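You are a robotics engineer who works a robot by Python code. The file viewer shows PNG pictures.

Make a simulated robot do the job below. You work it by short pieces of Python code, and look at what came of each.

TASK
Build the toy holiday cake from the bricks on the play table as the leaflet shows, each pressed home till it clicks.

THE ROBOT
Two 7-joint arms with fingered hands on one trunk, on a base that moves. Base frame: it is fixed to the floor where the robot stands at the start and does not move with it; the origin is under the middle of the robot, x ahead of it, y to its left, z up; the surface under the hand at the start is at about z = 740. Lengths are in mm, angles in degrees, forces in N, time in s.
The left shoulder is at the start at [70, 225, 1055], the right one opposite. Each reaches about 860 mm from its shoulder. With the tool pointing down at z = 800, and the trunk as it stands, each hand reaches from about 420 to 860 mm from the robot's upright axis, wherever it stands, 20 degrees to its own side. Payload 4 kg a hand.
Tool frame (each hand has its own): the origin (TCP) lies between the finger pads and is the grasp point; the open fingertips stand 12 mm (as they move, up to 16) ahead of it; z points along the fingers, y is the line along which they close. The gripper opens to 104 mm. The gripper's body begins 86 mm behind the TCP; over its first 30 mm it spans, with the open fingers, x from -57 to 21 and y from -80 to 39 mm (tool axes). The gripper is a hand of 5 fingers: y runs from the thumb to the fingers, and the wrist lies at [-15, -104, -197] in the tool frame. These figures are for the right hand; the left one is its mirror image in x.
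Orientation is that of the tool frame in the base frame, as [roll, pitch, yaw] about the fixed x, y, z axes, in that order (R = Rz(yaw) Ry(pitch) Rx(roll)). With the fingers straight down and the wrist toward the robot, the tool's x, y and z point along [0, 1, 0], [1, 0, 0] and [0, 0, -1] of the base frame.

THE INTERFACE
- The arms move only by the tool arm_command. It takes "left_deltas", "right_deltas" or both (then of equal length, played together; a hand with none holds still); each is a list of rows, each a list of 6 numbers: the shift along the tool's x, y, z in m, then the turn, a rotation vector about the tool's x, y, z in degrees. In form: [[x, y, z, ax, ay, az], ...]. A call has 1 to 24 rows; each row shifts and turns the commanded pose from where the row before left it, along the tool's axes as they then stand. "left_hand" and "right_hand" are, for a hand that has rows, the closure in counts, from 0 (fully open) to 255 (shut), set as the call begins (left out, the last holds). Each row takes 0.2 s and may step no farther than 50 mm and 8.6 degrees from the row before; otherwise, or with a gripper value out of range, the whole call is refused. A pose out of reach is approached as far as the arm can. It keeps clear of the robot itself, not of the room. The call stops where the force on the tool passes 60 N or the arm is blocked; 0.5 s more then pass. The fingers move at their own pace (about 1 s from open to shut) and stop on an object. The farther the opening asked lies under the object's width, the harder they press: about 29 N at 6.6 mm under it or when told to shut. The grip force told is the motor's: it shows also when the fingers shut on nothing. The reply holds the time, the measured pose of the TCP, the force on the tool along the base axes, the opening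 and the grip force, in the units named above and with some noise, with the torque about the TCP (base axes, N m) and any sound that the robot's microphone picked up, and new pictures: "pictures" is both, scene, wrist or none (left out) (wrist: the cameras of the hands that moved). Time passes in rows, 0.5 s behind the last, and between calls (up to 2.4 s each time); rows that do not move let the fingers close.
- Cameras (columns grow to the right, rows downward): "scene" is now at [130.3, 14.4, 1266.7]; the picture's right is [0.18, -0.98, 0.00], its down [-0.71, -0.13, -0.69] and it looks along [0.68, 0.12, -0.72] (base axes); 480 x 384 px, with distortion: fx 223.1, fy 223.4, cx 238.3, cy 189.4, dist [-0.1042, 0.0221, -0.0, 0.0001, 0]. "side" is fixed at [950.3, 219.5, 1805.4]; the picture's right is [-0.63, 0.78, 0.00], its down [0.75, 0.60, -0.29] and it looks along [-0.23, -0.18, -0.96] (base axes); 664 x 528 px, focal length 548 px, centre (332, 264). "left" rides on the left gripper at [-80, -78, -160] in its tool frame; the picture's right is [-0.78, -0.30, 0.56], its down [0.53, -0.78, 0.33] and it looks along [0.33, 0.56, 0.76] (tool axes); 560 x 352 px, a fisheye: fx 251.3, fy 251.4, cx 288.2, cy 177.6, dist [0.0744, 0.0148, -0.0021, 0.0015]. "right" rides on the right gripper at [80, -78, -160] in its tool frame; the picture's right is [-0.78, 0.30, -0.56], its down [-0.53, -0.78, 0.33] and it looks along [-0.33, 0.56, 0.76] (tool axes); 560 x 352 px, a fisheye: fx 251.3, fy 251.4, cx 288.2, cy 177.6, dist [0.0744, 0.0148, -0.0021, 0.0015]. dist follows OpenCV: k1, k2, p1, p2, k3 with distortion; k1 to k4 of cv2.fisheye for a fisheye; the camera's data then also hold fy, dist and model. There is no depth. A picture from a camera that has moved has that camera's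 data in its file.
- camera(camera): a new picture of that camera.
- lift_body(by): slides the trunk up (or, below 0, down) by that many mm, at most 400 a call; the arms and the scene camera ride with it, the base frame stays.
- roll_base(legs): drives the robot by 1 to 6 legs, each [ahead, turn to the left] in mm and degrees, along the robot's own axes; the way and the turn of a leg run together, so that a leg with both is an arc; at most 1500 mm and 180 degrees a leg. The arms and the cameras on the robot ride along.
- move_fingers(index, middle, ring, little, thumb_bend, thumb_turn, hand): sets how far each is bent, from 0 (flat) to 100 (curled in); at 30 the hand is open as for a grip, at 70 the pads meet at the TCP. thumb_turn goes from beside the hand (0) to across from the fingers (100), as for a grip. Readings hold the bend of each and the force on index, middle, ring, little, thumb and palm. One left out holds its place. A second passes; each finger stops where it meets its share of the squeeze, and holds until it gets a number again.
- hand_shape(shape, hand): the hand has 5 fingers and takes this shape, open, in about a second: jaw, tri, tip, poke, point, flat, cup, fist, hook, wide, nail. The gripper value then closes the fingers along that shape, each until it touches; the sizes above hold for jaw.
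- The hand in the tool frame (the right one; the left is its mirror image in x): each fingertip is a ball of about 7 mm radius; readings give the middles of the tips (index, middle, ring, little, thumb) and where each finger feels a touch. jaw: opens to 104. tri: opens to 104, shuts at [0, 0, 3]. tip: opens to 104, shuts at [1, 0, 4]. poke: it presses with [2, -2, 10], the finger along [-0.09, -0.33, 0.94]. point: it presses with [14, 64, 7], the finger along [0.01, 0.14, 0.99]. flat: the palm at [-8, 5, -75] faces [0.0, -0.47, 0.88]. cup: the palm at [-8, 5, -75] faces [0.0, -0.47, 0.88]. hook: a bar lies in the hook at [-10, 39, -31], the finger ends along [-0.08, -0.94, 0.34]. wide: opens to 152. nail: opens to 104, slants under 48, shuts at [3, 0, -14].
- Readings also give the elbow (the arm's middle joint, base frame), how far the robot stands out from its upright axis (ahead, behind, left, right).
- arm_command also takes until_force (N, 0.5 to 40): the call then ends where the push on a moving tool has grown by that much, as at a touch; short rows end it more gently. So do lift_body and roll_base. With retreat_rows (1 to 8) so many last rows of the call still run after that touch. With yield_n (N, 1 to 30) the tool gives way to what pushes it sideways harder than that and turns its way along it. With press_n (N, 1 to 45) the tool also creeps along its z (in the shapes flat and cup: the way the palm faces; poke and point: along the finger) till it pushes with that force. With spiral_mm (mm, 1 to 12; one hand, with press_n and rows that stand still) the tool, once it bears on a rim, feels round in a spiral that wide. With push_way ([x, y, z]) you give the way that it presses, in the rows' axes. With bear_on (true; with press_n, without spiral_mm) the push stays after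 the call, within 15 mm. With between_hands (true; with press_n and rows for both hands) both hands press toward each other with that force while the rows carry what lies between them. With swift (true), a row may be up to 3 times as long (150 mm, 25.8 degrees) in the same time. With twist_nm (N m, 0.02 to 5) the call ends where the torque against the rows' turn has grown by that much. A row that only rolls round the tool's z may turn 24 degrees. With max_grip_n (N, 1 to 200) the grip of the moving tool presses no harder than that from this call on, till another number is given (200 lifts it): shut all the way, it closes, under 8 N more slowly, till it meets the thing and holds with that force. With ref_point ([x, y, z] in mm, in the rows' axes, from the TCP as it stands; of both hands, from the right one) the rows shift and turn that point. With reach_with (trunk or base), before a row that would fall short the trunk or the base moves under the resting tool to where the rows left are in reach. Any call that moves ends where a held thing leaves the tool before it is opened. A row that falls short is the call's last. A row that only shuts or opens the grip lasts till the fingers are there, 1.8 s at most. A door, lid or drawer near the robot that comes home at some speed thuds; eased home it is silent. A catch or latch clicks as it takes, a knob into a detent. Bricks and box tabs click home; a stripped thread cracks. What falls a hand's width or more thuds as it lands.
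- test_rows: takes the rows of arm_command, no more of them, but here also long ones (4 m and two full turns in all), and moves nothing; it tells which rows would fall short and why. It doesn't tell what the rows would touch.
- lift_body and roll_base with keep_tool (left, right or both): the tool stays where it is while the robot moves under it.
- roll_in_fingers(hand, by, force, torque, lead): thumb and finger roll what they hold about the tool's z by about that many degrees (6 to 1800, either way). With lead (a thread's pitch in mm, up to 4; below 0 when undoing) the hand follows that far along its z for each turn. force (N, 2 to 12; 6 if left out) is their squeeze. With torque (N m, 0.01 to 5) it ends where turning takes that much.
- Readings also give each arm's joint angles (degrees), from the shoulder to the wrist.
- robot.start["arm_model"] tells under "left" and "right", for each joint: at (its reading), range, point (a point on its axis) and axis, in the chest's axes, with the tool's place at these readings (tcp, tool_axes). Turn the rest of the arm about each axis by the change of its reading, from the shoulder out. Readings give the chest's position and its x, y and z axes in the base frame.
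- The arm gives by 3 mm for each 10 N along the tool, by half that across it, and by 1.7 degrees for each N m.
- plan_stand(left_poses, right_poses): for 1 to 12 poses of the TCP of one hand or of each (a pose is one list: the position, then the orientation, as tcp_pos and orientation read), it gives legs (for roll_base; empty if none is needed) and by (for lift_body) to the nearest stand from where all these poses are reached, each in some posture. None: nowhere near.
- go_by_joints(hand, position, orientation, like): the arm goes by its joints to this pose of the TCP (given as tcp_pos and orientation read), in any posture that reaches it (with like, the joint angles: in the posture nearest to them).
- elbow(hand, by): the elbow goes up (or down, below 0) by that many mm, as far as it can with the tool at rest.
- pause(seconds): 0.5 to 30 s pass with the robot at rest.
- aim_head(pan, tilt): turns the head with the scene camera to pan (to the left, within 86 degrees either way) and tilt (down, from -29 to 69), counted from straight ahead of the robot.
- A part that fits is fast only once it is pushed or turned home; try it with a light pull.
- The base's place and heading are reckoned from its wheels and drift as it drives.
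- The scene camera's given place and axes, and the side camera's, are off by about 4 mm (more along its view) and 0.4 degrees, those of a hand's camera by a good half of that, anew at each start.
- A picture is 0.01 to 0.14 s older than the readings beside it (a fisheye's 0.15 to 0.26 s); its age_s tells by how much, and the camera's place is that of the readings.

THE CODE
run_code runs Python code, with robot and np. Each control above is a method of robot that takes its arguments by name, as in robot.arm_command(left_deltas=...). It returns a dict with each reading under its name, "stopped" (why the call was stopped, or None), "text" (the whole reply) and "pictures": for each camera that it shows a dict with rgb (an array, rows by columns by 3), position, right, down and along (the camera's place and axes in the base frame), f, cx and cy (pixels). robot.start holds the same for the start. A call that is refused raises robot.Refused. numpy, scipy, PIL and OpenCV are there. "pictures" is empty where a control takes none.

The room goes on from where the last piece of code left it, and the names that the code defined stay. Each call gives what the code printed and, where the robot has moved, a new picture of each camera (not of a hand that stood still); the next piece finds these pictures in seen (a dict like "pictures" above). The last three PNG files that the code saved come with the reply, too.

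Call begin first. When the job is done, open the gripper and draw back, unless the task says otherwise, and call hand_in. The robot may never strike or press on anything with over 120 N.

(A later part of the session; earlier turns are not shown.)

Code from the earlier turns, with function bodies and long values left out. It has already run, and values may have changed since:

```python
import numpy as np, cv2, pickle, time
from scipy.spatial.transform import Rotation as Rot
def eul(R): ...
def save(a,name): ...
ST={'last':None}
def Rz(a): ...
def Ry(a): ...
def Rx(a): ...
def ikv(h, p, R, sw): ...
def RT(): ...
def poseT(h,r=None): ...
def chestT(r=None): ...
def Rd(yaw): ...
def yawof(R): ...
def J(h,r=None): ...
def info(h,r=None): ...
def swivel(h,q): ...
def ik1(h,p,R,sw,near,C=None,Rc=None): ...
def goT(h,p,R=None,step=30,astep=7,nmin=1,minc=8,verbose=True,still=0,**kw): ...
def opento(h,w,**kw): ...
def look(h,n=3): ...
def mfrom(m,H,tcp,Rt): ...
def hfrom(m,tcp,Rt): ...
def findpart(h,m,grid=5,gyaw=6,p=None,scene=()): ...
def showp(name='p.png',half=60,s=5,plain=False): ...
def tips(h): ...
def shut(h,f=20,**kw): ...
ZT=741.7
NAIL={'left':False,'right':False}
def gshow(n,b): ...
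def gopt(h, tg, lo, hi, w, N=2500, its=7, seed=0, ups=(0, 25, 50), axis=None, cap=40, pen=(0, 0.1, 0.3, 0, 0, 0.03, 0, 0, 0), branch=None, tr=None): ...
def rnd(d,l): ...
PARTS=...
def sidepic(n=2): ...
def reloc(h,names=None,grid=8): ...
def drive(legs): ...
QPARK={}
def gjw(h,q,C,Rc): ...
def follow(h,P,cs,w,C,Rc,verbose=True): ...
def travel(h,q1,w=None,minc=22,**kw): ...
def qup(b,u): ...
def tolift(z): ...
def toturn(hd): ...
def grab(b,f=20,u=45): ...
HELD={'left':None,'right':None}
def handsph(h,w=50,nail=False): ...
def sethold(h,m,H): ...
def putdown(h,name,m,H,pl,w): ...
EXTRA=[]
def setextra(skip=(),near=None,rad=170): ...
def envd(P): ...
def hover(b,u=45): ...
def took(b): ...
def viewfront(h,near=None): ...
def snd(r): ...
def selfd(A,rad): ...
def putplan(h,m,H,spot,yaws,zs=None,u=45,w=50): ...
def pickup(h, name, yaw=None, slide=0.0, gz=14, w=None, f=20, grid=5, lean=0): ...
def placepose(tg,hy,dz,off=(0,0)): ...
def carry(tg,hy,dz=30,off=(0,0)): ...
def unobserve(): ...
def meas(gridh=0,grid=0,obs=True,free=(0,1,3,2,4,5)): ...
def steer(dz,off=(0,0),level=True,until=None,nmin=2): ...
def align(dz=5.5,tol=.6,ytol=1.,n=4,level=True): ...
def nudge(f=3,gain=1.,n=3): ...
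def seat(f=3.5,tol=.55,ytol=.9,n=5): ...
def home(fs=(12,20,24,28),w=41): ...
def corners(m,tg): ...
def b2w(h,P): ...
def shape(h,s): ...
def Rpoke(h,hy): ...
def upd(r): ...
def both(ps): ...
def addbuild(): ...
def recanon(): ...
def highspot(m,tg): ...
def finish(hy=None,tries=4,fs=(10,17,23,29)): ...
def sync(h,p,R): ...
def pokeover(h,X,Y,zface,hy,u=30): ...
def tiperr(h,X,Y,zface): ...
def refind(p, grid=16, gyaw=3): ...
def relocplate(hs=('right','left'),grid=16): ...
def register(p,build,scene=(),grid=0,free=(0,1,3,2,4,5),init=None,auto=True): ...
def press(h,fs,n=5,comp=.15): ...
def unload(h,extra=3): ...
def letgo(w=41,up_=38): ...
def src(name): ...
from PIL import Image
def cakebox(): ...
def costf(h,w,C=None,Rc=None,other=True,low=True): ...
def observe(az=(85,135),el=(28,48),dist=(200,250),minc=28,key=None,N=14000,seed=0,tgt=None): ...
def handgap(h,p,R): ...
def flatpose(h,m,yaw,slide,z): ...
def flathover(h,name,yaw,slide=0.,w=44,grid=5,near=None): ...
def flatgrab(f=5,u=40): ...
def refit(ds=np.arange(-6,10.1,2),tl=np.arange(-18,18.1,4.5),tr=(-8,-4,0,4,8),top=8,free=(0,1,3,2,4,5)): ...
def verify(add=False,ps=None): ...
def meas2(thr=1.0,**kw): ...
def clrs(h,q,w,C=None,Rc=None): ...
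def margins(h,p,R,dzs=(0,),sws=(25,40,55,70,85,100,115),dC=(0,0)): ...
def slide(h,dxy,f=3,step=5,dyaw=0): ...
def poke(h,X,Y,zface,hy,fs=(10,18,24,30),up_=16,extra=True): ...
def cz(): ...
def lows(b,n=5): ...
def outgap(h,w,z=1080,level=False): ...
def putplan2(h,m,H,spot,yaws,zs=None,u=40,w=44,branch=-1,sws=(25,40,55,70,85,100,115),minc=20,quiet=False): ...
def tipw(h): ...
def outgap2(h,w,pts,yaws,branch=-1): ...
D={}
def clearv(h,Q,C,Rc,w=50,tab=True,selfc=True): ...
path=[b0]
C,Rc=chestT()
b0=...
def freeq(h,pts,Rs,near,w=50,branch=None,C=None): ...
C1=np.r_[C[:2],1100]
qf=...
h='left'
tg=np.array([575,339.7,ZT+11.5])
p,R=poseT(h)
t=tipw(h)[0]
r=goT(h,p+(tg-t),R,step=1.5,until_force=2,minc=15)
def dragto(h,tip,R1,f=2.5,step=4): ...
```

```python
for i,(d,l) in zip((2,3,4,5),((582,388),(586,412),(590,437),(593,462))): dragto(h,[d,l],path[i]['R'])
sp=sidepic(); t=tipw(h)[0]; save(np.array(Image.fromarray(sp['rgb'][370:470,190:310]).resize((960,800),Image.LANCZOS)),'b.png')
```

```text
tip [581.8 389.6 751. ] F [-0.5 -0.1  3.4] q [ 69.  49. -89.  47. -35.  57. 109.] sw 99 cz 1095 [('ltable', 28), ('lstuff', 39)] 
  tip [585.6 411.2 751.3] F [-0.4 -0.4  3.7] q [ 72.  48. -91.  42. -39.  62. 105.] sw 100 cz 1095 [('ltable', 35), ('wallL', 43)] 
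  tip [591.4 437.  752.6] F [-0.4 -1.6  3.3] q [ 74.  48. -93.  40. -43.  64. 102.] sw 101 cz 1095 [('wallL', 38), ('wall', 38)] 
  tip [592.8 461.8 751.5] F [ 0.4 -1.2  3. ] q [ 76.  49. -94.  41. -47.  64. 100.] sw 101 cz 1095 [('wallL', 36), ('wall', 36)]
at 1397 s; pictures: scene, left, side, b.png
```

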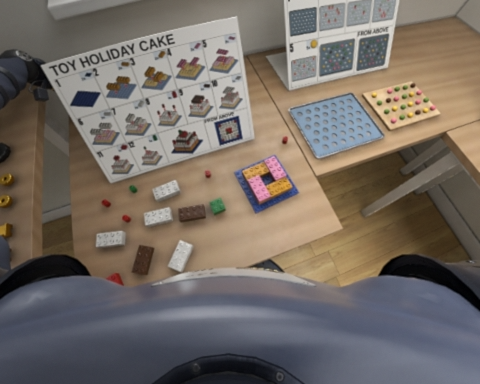

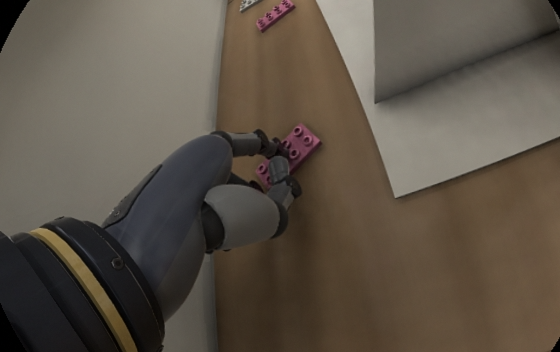

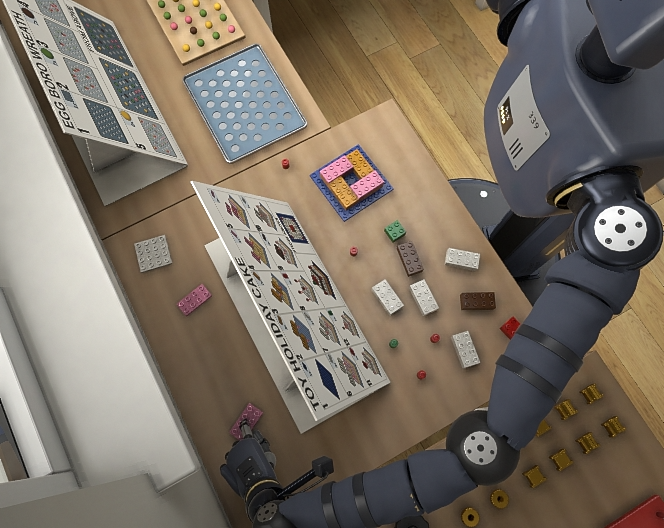

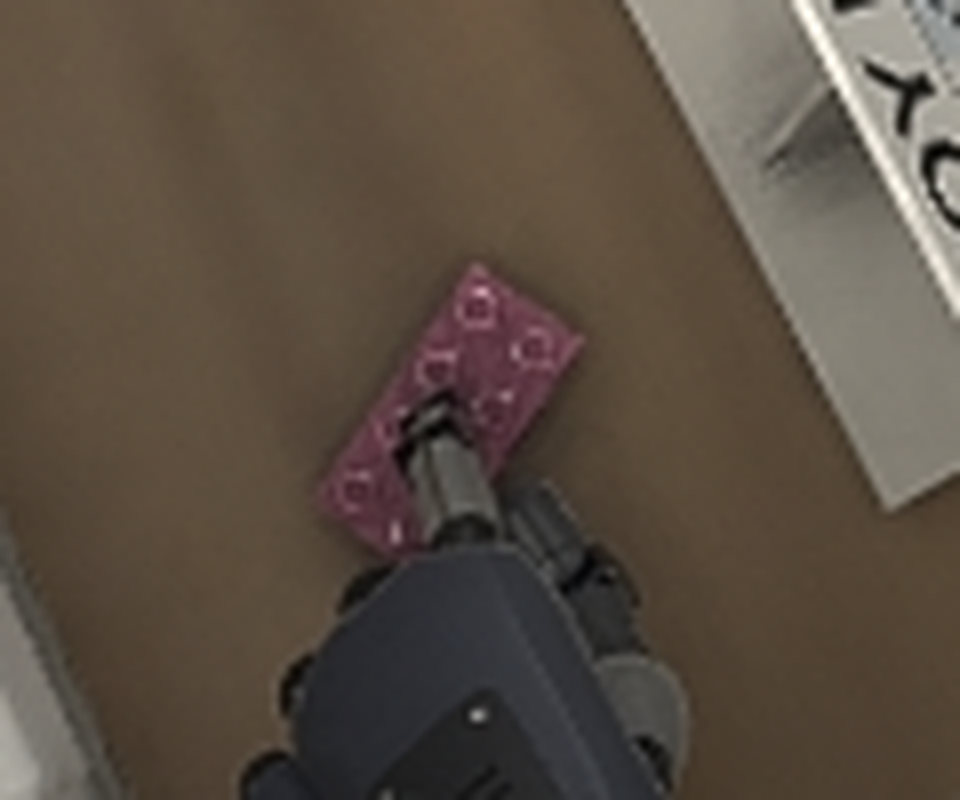

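```python
for i,(d,l) in zip((6,7,8),((596,484),(597,503),(598,518))): dragto(h,[d,l],path[i]['R'])
unload(h,6); goT(h,poseT(h)[0]+[0,0,28],step=7,minc=15); t=tipw(h)[0]
m0=dict(PARTS['pk2'],x=np.r_[t[0],t[1],ZT,28,0,0]); m1,p=findpart(h,m0,grid=6,gyaw=9); showp(); PARTS['pk2']=m1
C,Rc=chestT(); hd=eul(Rc)[2]; NAIL['left']=True; yw=m1['x'][3]-90
for br,zr in ((1,(C[2],C[2])),(1,(1095,1300)),(-1,(1095,1300))):
    b=gopt('left',[m1['x'][0],m1['x'][1],ZT+6.5],[yw-5,-8,-1,10,zr[0],hd,-2,C[0],C[1]],[yw+5,8,1,130,zr[1],hd,2,C[0],C[1]],44,pen=(0,.3,.3,0,0,0,0,0,0),ups=(0,25,45),branch=br); gshow('nail',b); lows(b); D[br,zr[1]]=b
NAIL['left']='point'
```

```text
tip [594.8 484.1 751.5] F [-1.  -1.   3.6] q [ 78.  50. -96.  41. -51.  65.  97.] sw 102 cz 1095 [('wallL', 33), ('wall', 33)] 
  tip [597.9 504.6 755.2] F [ 0.1 -1.   3.4] q [  81.   56. -100.   53.  -58.   57.  106.] sw 103 cz 1095 [('wallL', 37), ('wall', 37)] 
  tip [595.4 516.7 753.2] F [-0.4 -1.6  4.7] q [  84.   59. -103.   59.  -65.   54.  112.] sw 104 cz 1095 [('wallL', 41), ('wall', 41)] 
l T [594.1 581.  802.7] yaw -74.9 tilt [13.6  9.8] F [ 0.7  0.5 -0.2] w 0.0 gf 0.0 q [  88   60 -103   61  -67   57  115] clr 43 wall 34 stop None []
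  part [596.6 521.4 741.7  33.5] moved [-1.4  2.3  5.5] s 1.04 [351]
nail l yaw -61 w 44 clr 30 vert -15 q [ 60  51 -64  49 -71  60 122] head -20 [-137  331 1094] sw 81 lean -5 pit 0
   lowest [(58, -2), (50, -1), (56, 5), (57, 5), (49, 7)]
   [('table', -2, 58, [608, 494, 748, 8]), ('ltable', 30, 18, [578, 612, 909, 35]), ('wallL', 30, 34, [648, 522, 788, 12]), ('wall', 30, 34, [648, 522, 788, 12])]
nail l yaw -61 w 44 clr 30 vert -15 q [ 66  43 -99  32 -35  51 102] head -20 [-137  331 1174] sw 110 lean -5 pit 0
   lowest [(58, -1), (50, -1), (56, 5), (57, 5), (49, 7)]
   [('table', -2, 58, [609, 494, 748, 8]), ('wallL', 30, 34, [648, 522, 789, 12]), ('wall', 30, 34, [648, 522, 789, 12]), ('ltable', 30, 18, [578, 612, 909, 35])]
nail l yaw -61 w 44 clr 30 vert -15 q [ 46  34 -14  37  70 -72 -67] head -20 [-137  331 1155] sw 37 lean -5 pit 0
   lowest [(58, -1), (50, -1), (56, 5), (57, 5), (49, 7)]
   [('table', -2, 58, [609, 494, 748, 8]), ('wallL', 30, 34, [648, 522, 788, 12]), ('wall', 30, 34, [648, 522, 788, 12]), ('ltable', 30, 18, [578, 612, 909, 35])]
at 1405 s; pictures: scene, left, side, p.png
```

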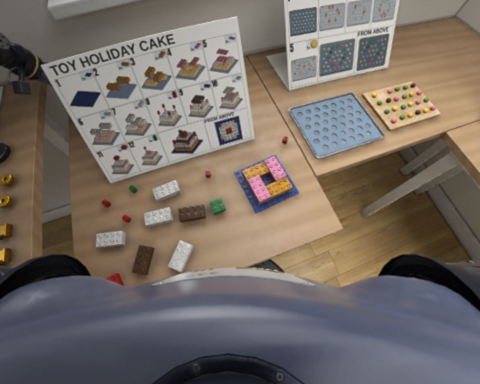

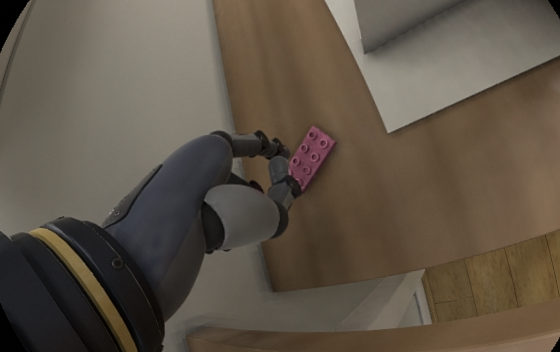

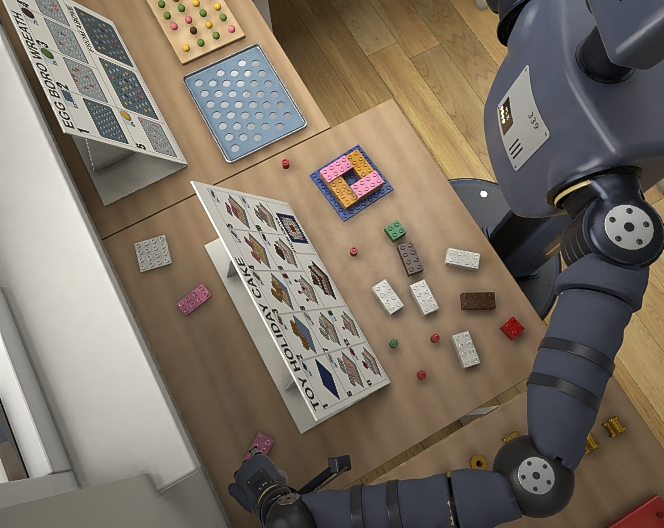

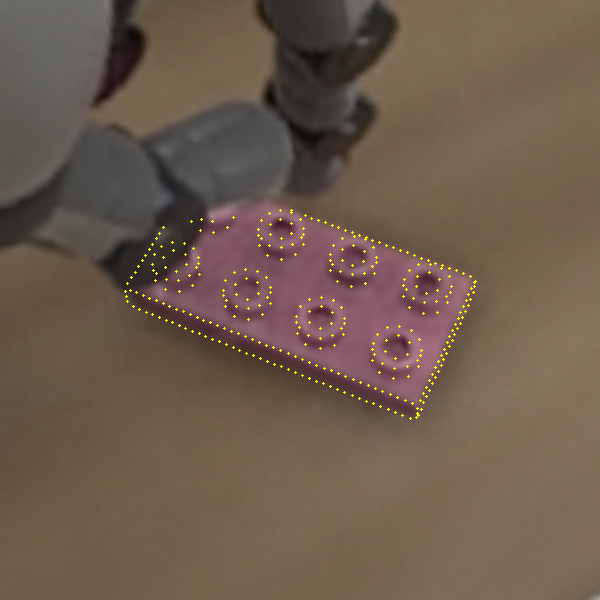

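```python
b=D[1,C[2]]; R=Rd(-59)@Ry(-3); m=PARTS['pk2']
goT(h,np.r_[m['x'][:2],ZT+42],R,step=10,minc=20); NAIL[h]=False; print(clrs(h,J(h),104))
shape(h,'nail'); opento(h,44); m1,p=findpart(h,m,grid=3,gyaw=3); showp(); PARTS['pk2']=m1
R=Rd(m1['x'][3]-90-2)@Ry(-3); pg=np.r_[m1['x'][:2],ZT+6.2]-R@tips(h).mean(0)
q,mg=ik1(h,pg,R,swivel(h,J(h)),J(h)); print(np.round(pg,1),round(mg),np.round(q),clrs(h,q,44))
```

```text
l T [598.1 519.3 784.2] yaw -58.6 tilt [ 0.1 -3.2] F [ 0.7 -0.4  0.7] w 0.0 gf 0.2 q [ 81  57 -98  57 -54  51 126] clr 22 leaf 38 stop None []
[('leaf', 22, 38, [491, 551, 956, 22]), ('wall', 28, 34, [650, 521, 839, 12]), ('wallL', 28, 34, [650, 521, 839, 12]), ('table', 30, 58, [627, 466, 780, 8])]
  part [595.8 520.8 741.7  33.5] moved [-0.7 -0.6  0. ] s 1.01 [321]
[596.  520.9 733.4] 50 [ 73.  55. -93.  53. -53.  48. 122.] [('table', -3, 50, [581, 547, 747, 8]), ('wallL', 29, 34, [649, 525, 789, 12]), ('wall', 29, 34, [649, 525, 789, 12]), ('ltable', 31, 18, [570, 609, 909, 35])]
at 1410 s; pictures: scene, left, side, p.png
```

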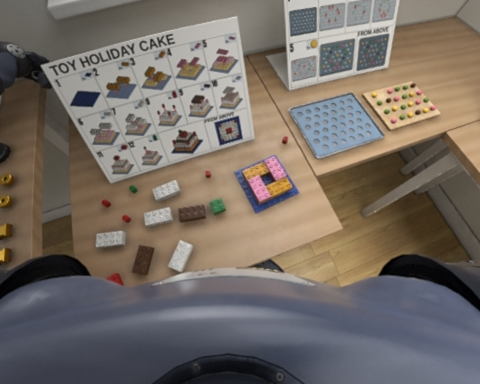

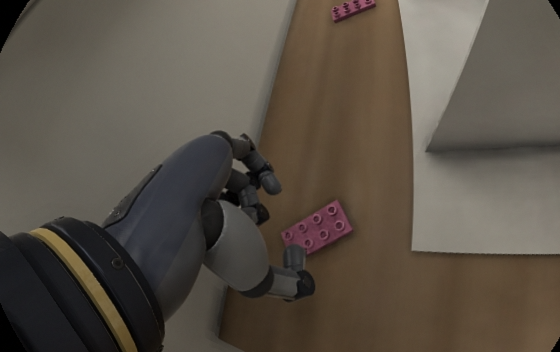

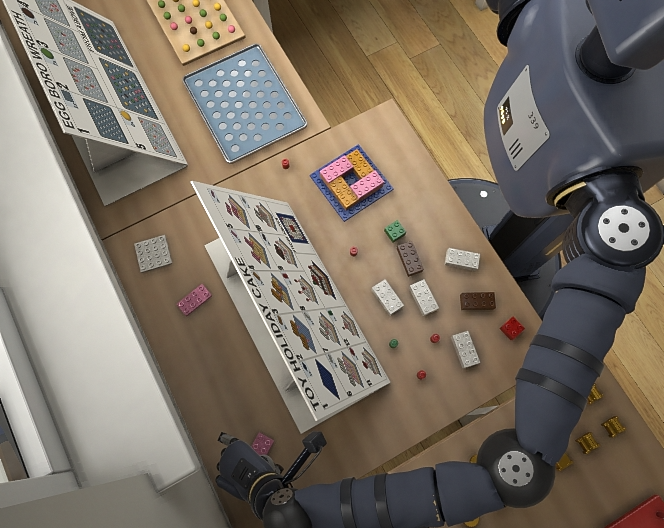

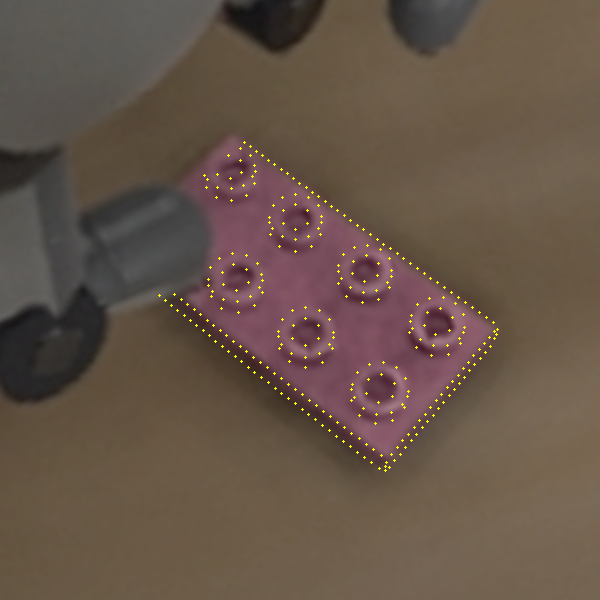

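```python
code='''
def nailgrab(h,m1,pg,R,u=30,f=5):
    goT(h,pg+[0,0,18],R,step=8,verbose=False,minc=15); r=goT(h,pg+[0,0,6],R,step=4,until_force=3,verbose=False,minc=15)
    if r['stopped']: info(h); raise RuntimeError('touched')
    press(h,[3],8); print('  tips',tips(h).tolist())
    shut(h,f,n=4,press_n=3); H=hfrom(m1,*poseT(h))
    r=goT(h,poseT(h)[0]+[0,0,u],R,step=8,verbose=False,minc=15); info(h); print(r[h+'_finger forces'])
    q=look(h,2); m0=mfrom(m1,(H[0],H[1]+[0,-2.5,3.5]),q['tcp'],q['Rt']); mm,_=findpart(h,m0,grid=5,gyaw=6,p=q); showp('h.png')
    H=hfrom(mm,q['tcp'],q['Rt']); sethold(h,m1,H); print('  H',np.round(H[1],1)); return H
def dragto(h,tip,R1,f=2.5,step=4):
    p,R=poseT(h); tl=tips(h)[0]; t0=p+R@tl; t1=np.r_[tip[:2],t0[2]]; n=int(max(2,np.ceil(np.linalg.norm(t1-t0)/step)))
    C,Rc=chestT(); q,mg=ik1(h,t1-R1@tl,R1,swivel(h,J(h)),J(h)); c=[k for k in clrs(h,q,50) if k[0] not in ('table','parts')][0]
    if c[1]<18 or mg<6: raise RuntimeError('drag tight %s %s'%(c,mg))
    rv=Rot.from_matrix(R.T@R1).as_rotvec(); rows=[]; pp,RR=p,R
    for s in np.linspace(0,1,n+1)[1:]:
        Rn=R@Rot.from_rotvec(rv*s).as_matrix(); pn=t0+(t1-t0)*s-Rn@tl
        rows.append([float(x) for x in np.r_[RR.T@(pn-pp)/1000,np.degrees(rv/n)]]); pp,RR=pn,Rn
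    r=upd(robot.arm_command(**{h+'_deltas':rows+[[0.]*6]},press_n=f,push_way=[float(x) for x in R.T@[0,0,-1.]]))
    c=[k[:2] for k in clrs(h,J(h),50) if k[0] not in ('table','parts')][:2]
    print('  tip',np.round(tipw(h)[0],1),'F',np.round(RT().T@np.array(r[h+'_wrist_force']),1),'q',np.round(J(h)),'sw %.0f'%swivel(h,J(h)),'cz %.0f'%chestT()[0][2],c,r['stopped'] or '')
    if r['stopped']: raise RuntimeError('stopped')
'''
open('lib39.py','w').write(code); exec(code)
m=PARTS['pk2']; H=nailgrab(h,m,pg+R[:,0]*1.5,R)
```

```text
press 3 z 733.4 F [0.1 0.  1.1] w 44.0 
  tips [[-1.0, 29.5, -14.3], [-0.9, -29.6, -14.7]]
l T [597.5 519.3 732.9] yaw -58.3 tilt [-0.2 -2.9] F [ 0.3 -0.1  3. ] w 29.7 gf 4.5 q [ 74  54 -96  52 -50  47 121] clr 30 wall 34 stop None []
  tips [[-3.0, 16.2, -13.6], [-0.9, -27.7, -14.5]] [3.6, 0.0, 0.0, 0.1, 1.2, 0.1]
l T [598.1 520.  760.4] yaw -58.6 tilt [ 0.4 -3.2] F [0.4 0.6 0.1] w 25.9 gf 4.9 q [ 78  56 -97  55 -52  49 124] clr 28 wall 34 stop None []
[5.0, 0.0, 0.0, 0.0, 5.1, 0.0]
  part [593.2 523.6 765.8  31.4] moved [-1.8  0.1 -1.9] s 1.06 [208]
  H [-2.6 -5.7 -5.2]
at 1417 s; pictures: scene, left, side, h.png
```

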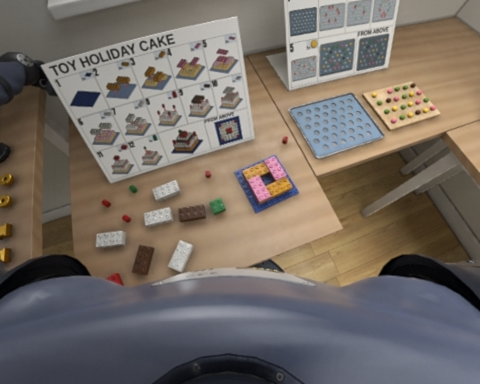

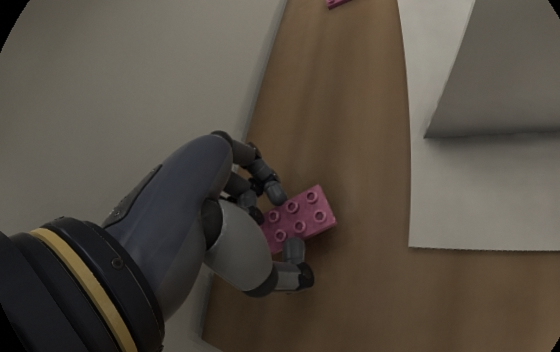

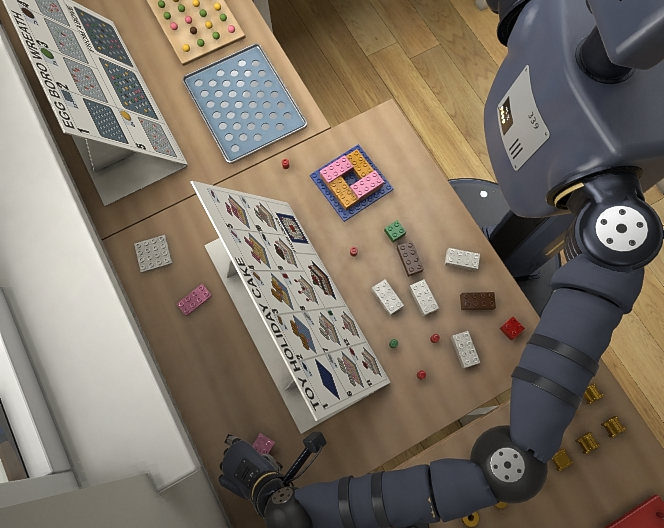

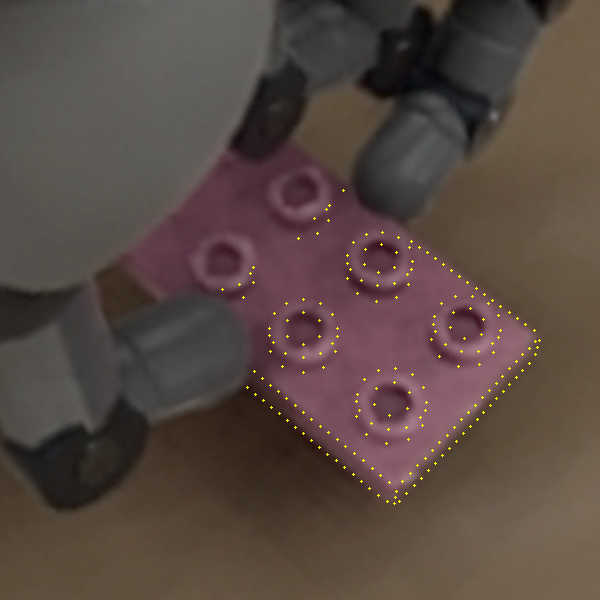

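```python
del PARTS['pk2']; PL={}
for spot in [(72,285),(62,215),(300,590),(62,140)]:
  for br in (1,-1):
    setextra([],np.r_[spot,0])
    try: PL[spot,br]=putplan2('left',m,H,spot,list(range(-30,130,10)),zs=[1200,1300,1400],w=40,u=40,branch=br)
    except Exception as e: print(spot,br,e)
```

```text
put (72, 285) yaw -30 hand yaw -120 z 1300 clr 30 mg 27 [  20.   37.  -78.  112. -130.   49.  145.]
  put (72, 285) yaw 0 hand yaw -90 z 1300 clr 30 mg 25 [  50.   35. -122.  117.   -3.  -39.   58.]
  put (62, 215) yaw -30 hand yaw -120 z 1300 clr 30 mg 26 [  18.   24.  -74.  105. -134.   56.  146.]
  put (62, 215) yaw 0 hand yaw -90 z 1300 clr 30 mg 20 [  55.   19. -126.  111.    2.  -42.   67.]
(300, 590) 1 no put pose
(300, 590) -1 no put pose
  put (62, 140) yaw -30 hand yaw -120 z 1300 clr 30 mg 22 [  25.   13.  -79.   93. -132.   55.  150.]
  put (62, 140) yaw 20 hand yaw -70 z 1300 clr 30 mg 28 [  48.    9. -117.  103.    2.  -58.   78.]
at 1417 s; pictures: none, as the robot has not moved
```

```python
code='''
def outgap2(h,w,pts,yaws,branch=-1):
    C,Rc=chestT(); R=poseT(h)[1]; best=None; f=costf(h,w); sws=np.array([25,40,55,70,85,100,115.]); n=len(sws)
    for p in pts:
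        for yw in yaws:
            R1=Rz(yw-yawof(R))@R; out,_,_=ikv(h,np.tile(Rc.T@(np.array(p,float)-C),(n,1)),np.tile(Rc.T@R1,(n,1,1)),sws); Q=np.vstack([o[0] for o in out]); mg=np.concatenate([o[1] for o in out])
            k=np.where((mg>10)&(Q[:,5]*branch>15))[0]
            if not len(k): continue
            s=np.minimum(f(Q[k]),70)-.08*np.abs(Q[k]-J(h)).sum(1)+np.minimum(mg[k],20); i=s.argmax()
            if best is None or s[i]>best[0]: best=(s[i],Q[k[i]],p,yw)
    print('  out',best[2],best[3],np.round(best[1])); travel(h,best[1],w)
def freeq(h,pts,Rs,near,w=50,branch=None,C=None):
    C0,Rc=chestT(); C=C0 if C is None else C; best=None; f=costf(h,w,C,Rc); sws=np.array([25,40,55,70,85,100,115.]); n=len(sws)
    for p in pts:
        for R1 in Rs:
            out,_,_=ikv(h,np.tile(Rc.T@(np.array(p,float)-C),(n,1)),np.tile(Rc.T@R1,(n,1,1)),sws); Q=np.vstack([o[0] for o in out]); mg=np.concatenate([o[1] for o in out])
            k=np.where((mg>10)&(Q[:,5]*(branch or np.sign(near[5]))>15))[0]
            if not len(k): continue
            s=np.minimum(f(Q[k]),90)-.15*np.abs(Q[k]-near).sum(1)+np.minimum(mg[k],20); i=s.argmax()
            if best is None or s[i]>best[0]: best=(s[i],Q[k[i]],p,f(Q[k[i]])[0])
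    print('  free',best[2],np.round(best[1]),round(best[3])); return best[1]
def flatput(h,name,m,H,pl,w=44):
    travel(h,pl['q'],34)
    goT(h,pl['p']+[0,0,9],pl['R'],step=8,verbose=False); goT(h,pl['p']+[0,0,1],pl['R'],step=2,verbose=False,until_force=2)
    press(h,[2.5],7); m0=mfrom(m,H,*poseT(h)); m0['x'][2]=ZT; m0['x'][4:]=0
    unload(h,0); opento(h,w); HELD[h]=None; goT(h,poseT(h)[0]+[0,0,45],step=9)
    PARTS[name],p=findpart(h,m0,grid=6,gyaw=6); showp()
'''
open('lib40.py','w').write(code); exec(code)
EXTRA.clear(); outgap2(h,34,[[400,590,1000],[380,600,1020],[330,560,1040],[420,600,960]],(-115,-100,-85,-70),branch=1); print(ST['last']['left_finger forces'])
```

```text
out [380, 600, 1020] -70 [ 44. 100. -29. 104. -53.  77. 140.]
Traceback (most recent call last):
  File "code168", line 30, in <module>
    EXTRA.clear(); outgap2(h,34,[[400,590,1000],[380,600,1020],[330,560,1040],[420,600,960]],(-115,-100,-85,-70),branch=1); print(ST['last']['left_finger forces'])
                   ~~~~~~~^^^^^^^^^^^^^^^^^^^^^^^^^^^^^^^^^^^^^^^^^^^^^^^^^^^^^^^^^^^^^^^^^^^^^^^^^^^^^^^^^^^^^^^^^^^^^^^^
RuntimeError: end clearance 1 77
at 1417 s; pictures: none, as the robot has not moved
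```

```python
goT(h,poseT(h)[0]+[0,14,22],step=8,minc=18)
outgap2(h,34,[[400,590,1000],[380,600,1020],[330,560,1040],[420,600,960]],(-115,-100,-85,-70),branch=1); print(ST['last']['left_finger forces'])
tolift(1300); spot=(70,272); setextra([],np.r_[spot,0]); pl=putplan2('left',m,H,spot,[-35,-30,-25],w=44,u=42,branch=1)
```

```text
l T [597.5 535.9 782.1] yaw -58.4 tilt [ 0.2 -3.2] F [0.5 0.4 0.3] w 25.8 gf 4.8 q [ 80  58 -96  56 -53  52 125] clr 29 wall 34 stop None []
  out [380, 600, 1020] -70 [ 45. 100. -29. 104. -53.  77. 140.]
  path 11 clr [23, 42, 38, 37, 38, 41, 46, 48, 55, 65]
   step 5 [] F 1.0 [ 12.   1. -12.   0.   1.   0.   0.] dz chest -6
   step 6 [] F 0.8 [ 17.   0. -16.  -0.  -0.   1.   1.] dz chest -6
   step 7 [] F 0.9 [ 20.  -0. -19.   0.  -1.   1.   1.] dz chest -2
   step 8 [] F 0.6 [ 22.  -1. -21.   0.  -2.   1.   0.] dz chest 9
   step 9 [] F 0.9 [  9.   0. -11.   1.  -1.  -2.  -1.] dz chest 18
  real clr [42, 48, 36, 38, 40, 46, 48, 55, 64, 78]
l T [ 379.   600.  1019.2] yaw -70.2 tilt [ 0.1 -3.2] F [-0.4 -0.2 -0.1] w 26.2 gf 4.6 q [ 44 102 -33 105 -52  73 137] clr 81 leaf 56 stop None []
[4.6, 0.0, 0.0, 0.0, 4.7, 0.1]
  put (70, 272) yaw -35 hand yaw -125 z 1297 clr 32 mg 33 [  10.   31.  -64.  111. -129.   61.  132.]
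at 1433 s; pictures: scene, right, left, side
```

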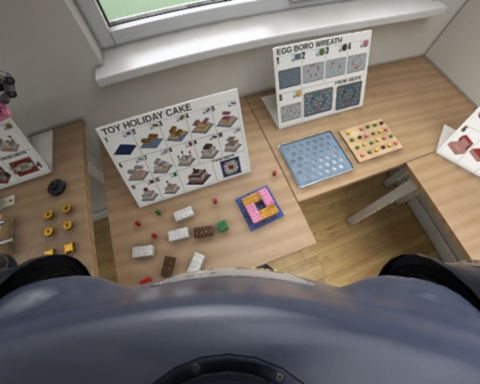

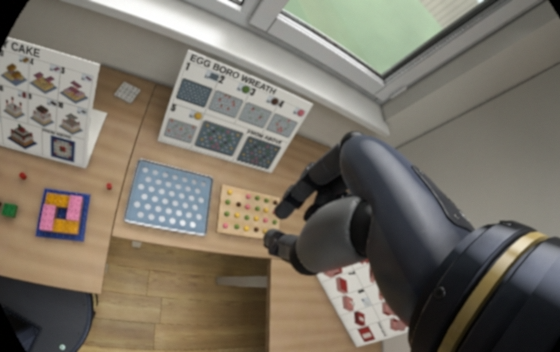

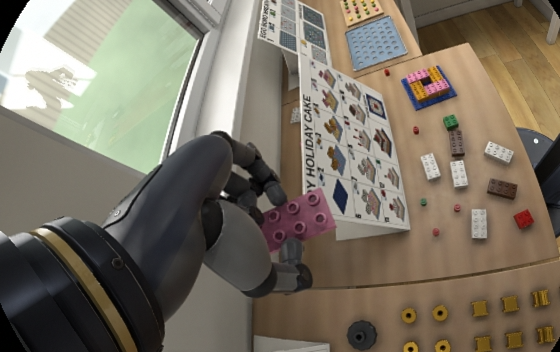

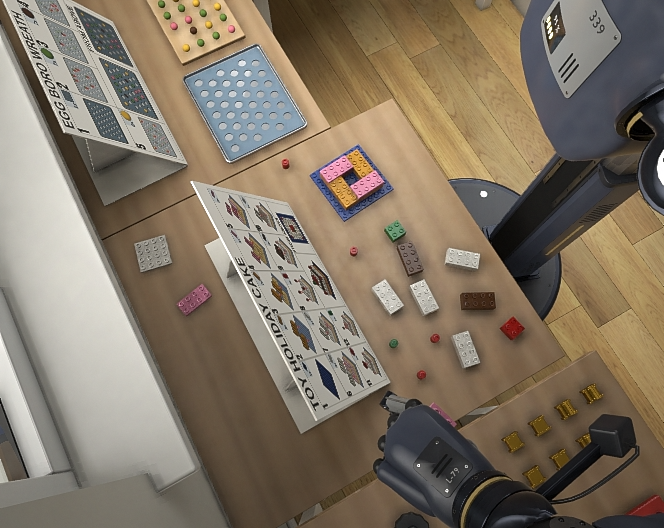

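```python
flatput('left','pk2',m,H,pl,44)
```

```text
path 13 clr [156, 102, 72, 53, 52, 53, 62, 78, 66, 57, 43, 20]
  real clr [72, 52, 52, 61, 78, 83, 67, 57, 43, 20]
l T [ 68.7 264.7 778.4] yaw -125.0 tilt [-0.1 -3. ] F [ 0.   0.4 -0.8] w 25.3 gf 5.2 q [   9   30  -63  110 -130   62  132] clr 84 lstuff 6 stop None []
   press 2.5 z 736.3 F [0.3 0.  2. ] w 25.6 
l T [ 65.8 265.9 779.7] yaw -125.1 tilt [-0.1 -2.5] F [ 0.2 -0.3  0.1] w 44.4 gf 0.1 q [   8   30  -62  111 -130   62  131] clr 82 lstuff 6 stop None []
  part [ 68.1 270.1 741.7 -36. ] moved [-0.7 -0.8 -0.8] s 1.2 [306]
at 1453 s; pictures: scene, left, side, p.png
```

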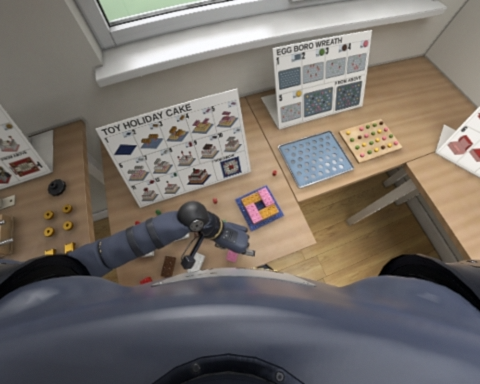

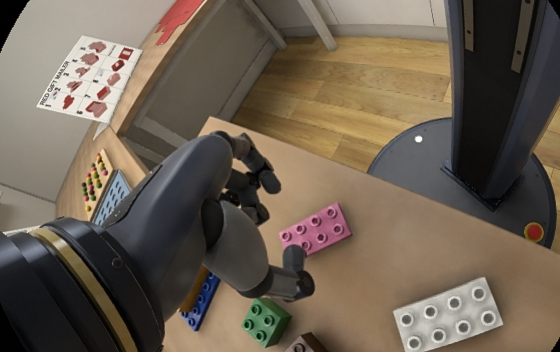

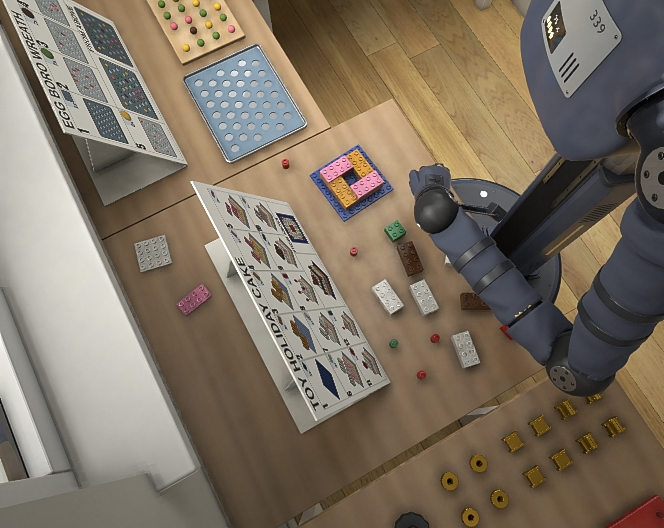

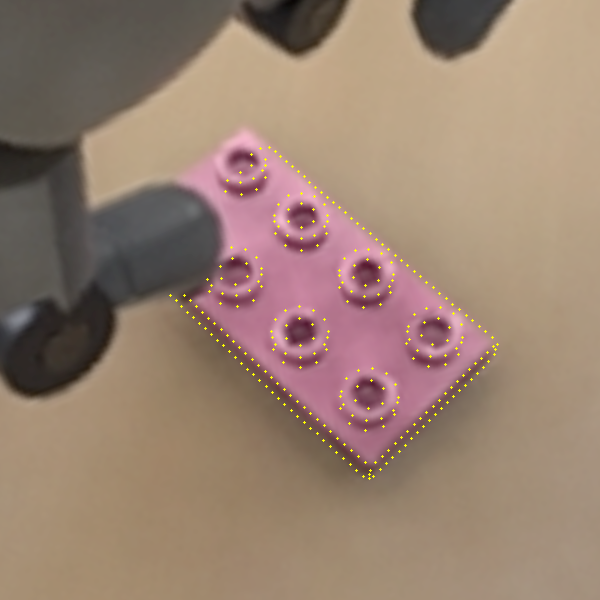

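```python
EXTRA.clear(); C,Rc=chestT(); NAIL['right']=False; m=PARTS['wplate']; D={}
for yw in (79.5,-10.5):
  for br in (-1,1):
    for hd in ((0,0),(-15,20)):
        b=gopt('right',[m['x'][0],m['x'][1],ZT+7],[yw-1,-25,-.5,10,1097,hd[0],-1,C[0],C[1]],[yw+1,25,.5,130,1330,hd[1],1,C[0],C[1]],78,N=1200,pen=(0,.2,.3,0,0,.03,0,0,0),ups=(0,25,45),branch=br); gshow('wplate',b); D[yw,br,hd[0]]=b
```

```text
wplate r yaw 78 w 78 clr 36 vert -11 q [ 65  27 -59  37  97 -54 -94] head 0 [-137  333 1099] sw 65 lean -25 pit 0
wplate r yaw 78 w 78 clr 36 vert -11 q [  60   21  -39   31   81  -58 -100] head 0 [-137  333 1131] sw 46 lean -25 pit 0
wplate r yaw 78 w 78 clr 36 vert -11 q [ 73  26 -93  31 -48  45  76] head 0 [-137  333 1127] sw 96 lean -25 pit 0
wplate r yaw 78 w 78 clr 36 vert -11 q [ 68  28 -77  34 -64  47  79] head 1 [-137  333 1132] sw 82 lean -25 pit 0
wplate r yaw -12 w 78 clr 6 vert -26 q [ 60  24 -58  51  37 -55  39] head 0 [-137  333 1117] sw 62 lean 2 pit 0
wplate r yaw -11 w 78 clr 6 vert -26 q [ 63  25 -69  48  43 -49  43] head 0 [-137  333 1139] sw 72 lean 2 pit 0
wplate r yaw -12 w 78 clr 6 vert -26 q [  65   26  -68   52 -137   54 -137] head 0 [-137  333 1109] sw 71 lean 2 pit 0
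wplate r yaw -12 w 78 clr 6 vert -26 q [  69   28  -77   52 -132   51 -133] head 0 [-137  333 1106] sw 80 lean 2 pit 0
at 1453 s; pictures: none, as the robot has not moved
```

```python
for hd in (0,6,12):
    NAIL['right']='point'
    b=gopt('right',[577,205,ZT+13],[40,-45,-45,10,1097,hd,0,C[0],C[1]],[120,45,10,130,1200,hd,0,C[0],C[1]],50,N=1200,pen=(0,.1,.05,0,0,.03,0,0,0),ups=(0,25),branch=1); gshow('pk1 drag',b)
    NAIL['right']=True; out=[]
    for tg in ([585,70],[570,50],[595,90]):
      for yw in (103,85,65):
        b=gopt('right',[tg[0],tg[1],ZT+6.5],[yw-2,-10,-1,10,1097,hd,0,C[0],C[1]],[yw+2,10,1,130,1300,hd,0,C[0],C[1]],44,N=500,its=5,pen=(0,.2,.3,0,0,0,0,0,0),ups=(0,25,45)); out.append('%s/%d:%d'%(tg,yw,b['c']))
    print('   ',' '.join(out))
NAIL['right']=False
shape('left','tip'); opento('left',20); goT('left',poseT('left')[0]+[30,0,60],verbose=False); viewfront('left')
```

```text
pk1 drag r yaw 78 w 50 clr 42 vert 5 q [  80   20 -118   27  -11   56   75] head 0 [-137  333 1097] sw 119 lean -11 pit -10
    [585, 70]/103:-99 [585, 70]/85:-99 [585, 70]/65:29 [570, 50]/103:-99 [570, 50]/85:-99 [570, 50]/65:22 [595, 90]/103:-99 [595, 90]/85:-99 [595, 90]/65:35
pk1 drag r yaw 77 w 50 clr 41 vert -3 q [ 65  26 -51  27 -80  72  94] head 6 [-137  333 1098] sw 58 lean -3 pit -7
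    [585, 70]/103:-99 [585, 70]/85:-99 [585, 70]/65:29 [570, 50]/103:-99 [570, 50]/85:-5 [570, 50]/65:22 [595, 90]/103:-99 [595, 90]/85:-99 [595, 90]/65:36
pk1 drag r yaw 78 w 50 clr 41 vert -5 q [  82   37 -121   36  -15   58   84] head 12 [-137  333 1111] sw 123 lean -1 pit -6
    [585, 70]/103:-99 [585, 70]/85:0 [585, 70]/65:29 [570, 50]/103:-99 [570, 50]/85:-5 [570, 50]/65:22 [595, 90]/103:-99 [595, 90]/85:18 [595, 90]/65:36
  path 12 clr [18, 51, 56, 64, 77, 95, 100, 99, 73, 68, 69]
  real clr [50, 55, 63, 76, 99, 72, 70, 80]
l T [300.3 259.9 929.6] yaw -55.0 tilt [0.2 0. ] F [-0.1 -0.4  0.5] w 20.2 gf 0.1 q [ 21  33 -44 122  28 -75  21] clr 81 leaf 34 stop None []
at 1467 s; pictures: scene, left, side
```

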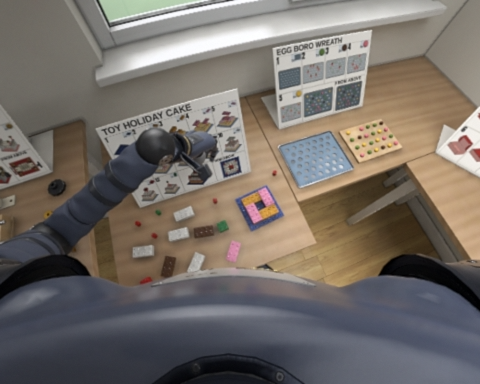

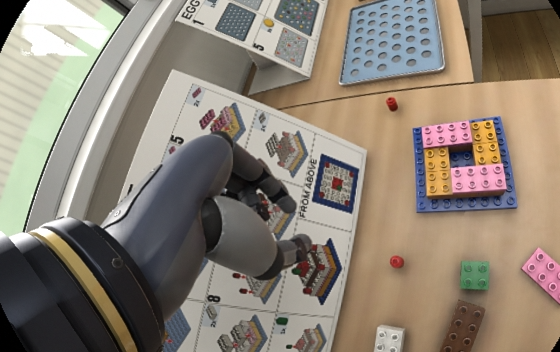

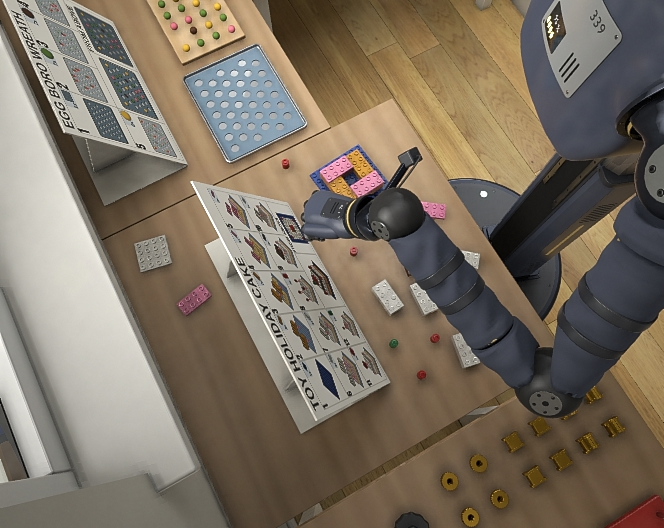

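```python
goT('left',poseT('left')[0]+[-30,-20,70],verbose=False); toturn(8.); reloc('left'); reloc('left',grid=2)
travel('left',QPARK['left'],20)
C,Rc=chestT(); hd=eul(Rc)[2]; m=PARTS['wplate']; shape('right','tip'); opento('right',76); print(tips('right'))
for br in (-1,1):
    b=gopt('right',[m['x'][0],m['x'][1],ZT+7],[78.5,-25,-.5,10,1100,hd,-1,C[0],C[1]],[80.5,25,.5,130,1330,hd,1,C[0],C[1]],78,pen=(0,.3,.3,0,0,.03,0,0,0),ups=(0,25,45),branch=br); gshow('wplate',b); lows(b); D[br]=b
```

```text
drive None [] [-137.  330. 1298.] head 8.1
  reloc [ 1.4 -0.4  0.1] s 1.42 13 [1825]
  chest [-138.  332. 1298.] head 7.9
  reloc [-0.   0.5  0. ] s 1.43 13 [1802]
  chest [-138.  333. 1299.] head 7.9
  path 12 clr [49, 45, 48, 67, 98, 125, 126, 149, 189, 234, 229]
  real clr [48, 48, 65, 94, 190, 228]
l T [ 206.3  774.3 1338.7] yaw 7.7 tilt [-0.  0.] F [-0.5 -0.1 -0.2] w 20.2 gf 0.0 q [ 14 102  25 116 101 -87  31] clr 336 lkit 3 stop None []
[[ -0.1  45.3   4.1]
 [  0.7 -45.5   3. ]]
wplate r yaw 78 w 78 clr 36 vert -11 q [  46   19    5   44   47  -70 -102] head 8 [-138  333 1146] sw 10 lean -25 pit 0
   lowest [(58, -2), (50, 0), (57, 5), (49, 8), (56, 11)]
   [('table', -2, 58, [619, 124, 748, 8]), ('egg', 36, 16, [519, -9, 937, 38]), ('wall', 49, 34, [629, 99, 822, 12]), ('leaf', 62, 13, [417, 9, 940, 41])]
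wplate r yaw 78 w 78 clr 36 vert -11 q [  46   19    5   42 -132   69   77] head 8 [-138  333 1155] sw 10 lean -25 pit 0
   lowest [(58, -2), (50, 0), (57, 5), (49, 8), (56, 11)]
   [('table', -2, 58, [619, 124, 748, 8]), ('egg', 36, 16, [519, -9, 937, 38]), ('wall', 49, 34, [629, 99, 822, 12]), ('leaf', 62, 13, [418, 9, 943, 41])]
at 1478 s; pictures: scene, right, left, side
```

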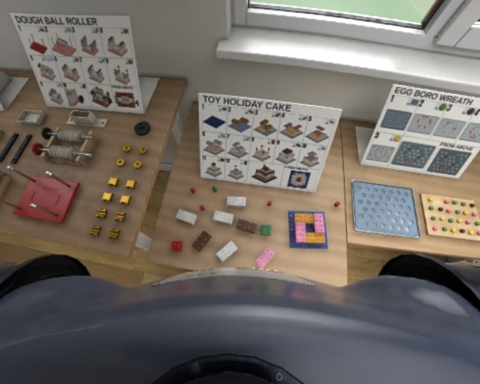

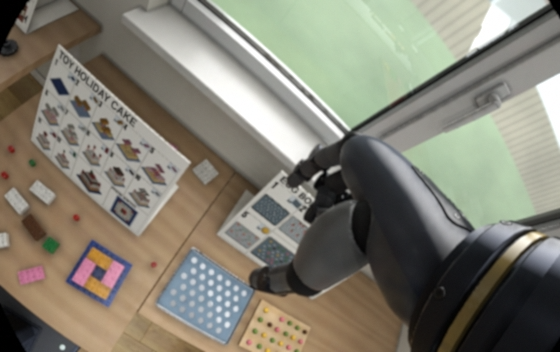

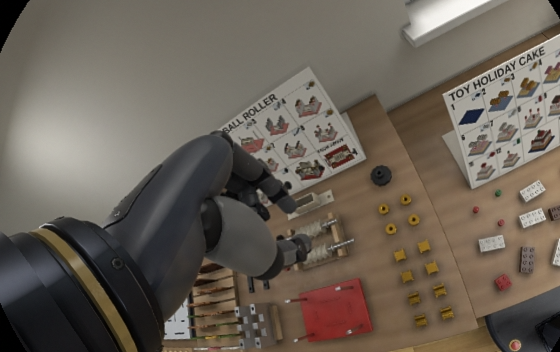

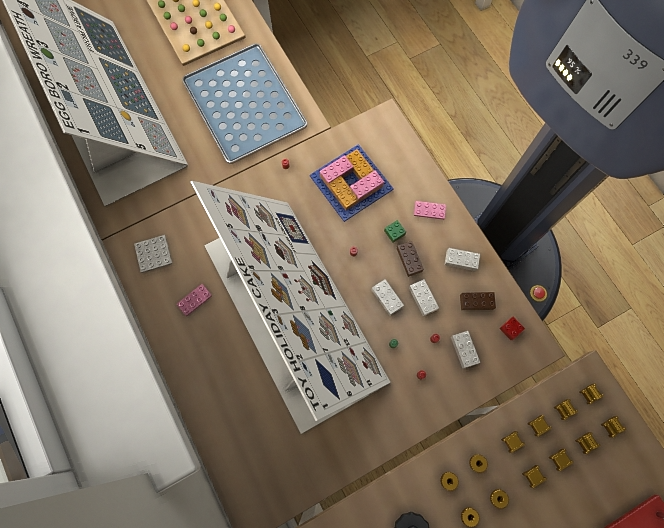

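```python
b=gopt('right',[m['x'][0],m['x'][1],ZT+7],[78.5,-27,-.5,50,1100,hd,-1,C[0],C[1]],[80.5,25,.5,100,1330,hd,1,C[0],C[1]],78,pen=(0,.3,.3,0,0,.03,0,0,0),ups=(0,25,45),branch=-1); gshow('wplate',b); lows(b)
b['m']=m; b['name']='wplate'; b['w']=76; tolift(b['C'][2]); setextra(['wplate'],m['x']); m1=hover(b,u=45); print(chestT()[0])
```

```text
wplate r yaw 78 w 78 clr 40 vert -8 q [  50   33  -42   40   90  -50 -100] head 8 [-138  333 1177] sw 57 lean -27 pit 0
   lowest [(58, -2), (50, 0), (57, 5), (49, 8), (56, 11)]
   [('table', -2, 58, [619, 124, 748, 8]), ('egg', 40, 16, [513, -7, 935, 38]), ('wall', 52, 34, [626, 100, 823, 12]), ('leaf', 74, 38, [445, 27, 864, 22])]
  path 17 clr [219, 192, 166, 142, 122, 107, 91, 62, 45, 43, 42, 42, 42, 48, 48, 28]
  real clr [141, 90, 62, 44, 43, 43, 42, 48, 49, 48, 28]
r T [609.   78.3 796.3] yaw 78.5 tilt [  0.6 -26.9] F [ 0.1 -0.8 -0.4] w 78.1 gf 0.0 q [ 51  37 -42  48  87 -52 -93] clr 51 wall 34 stop None []
  part [606.9  75.1 741.7 -11.3] moved [-4.2 -2.5 -0.8] s 0.96 [651]
[-137.82  332.8  1183.3 ]
at 1493 s; pictures: scene, right, left, side, p.png
```

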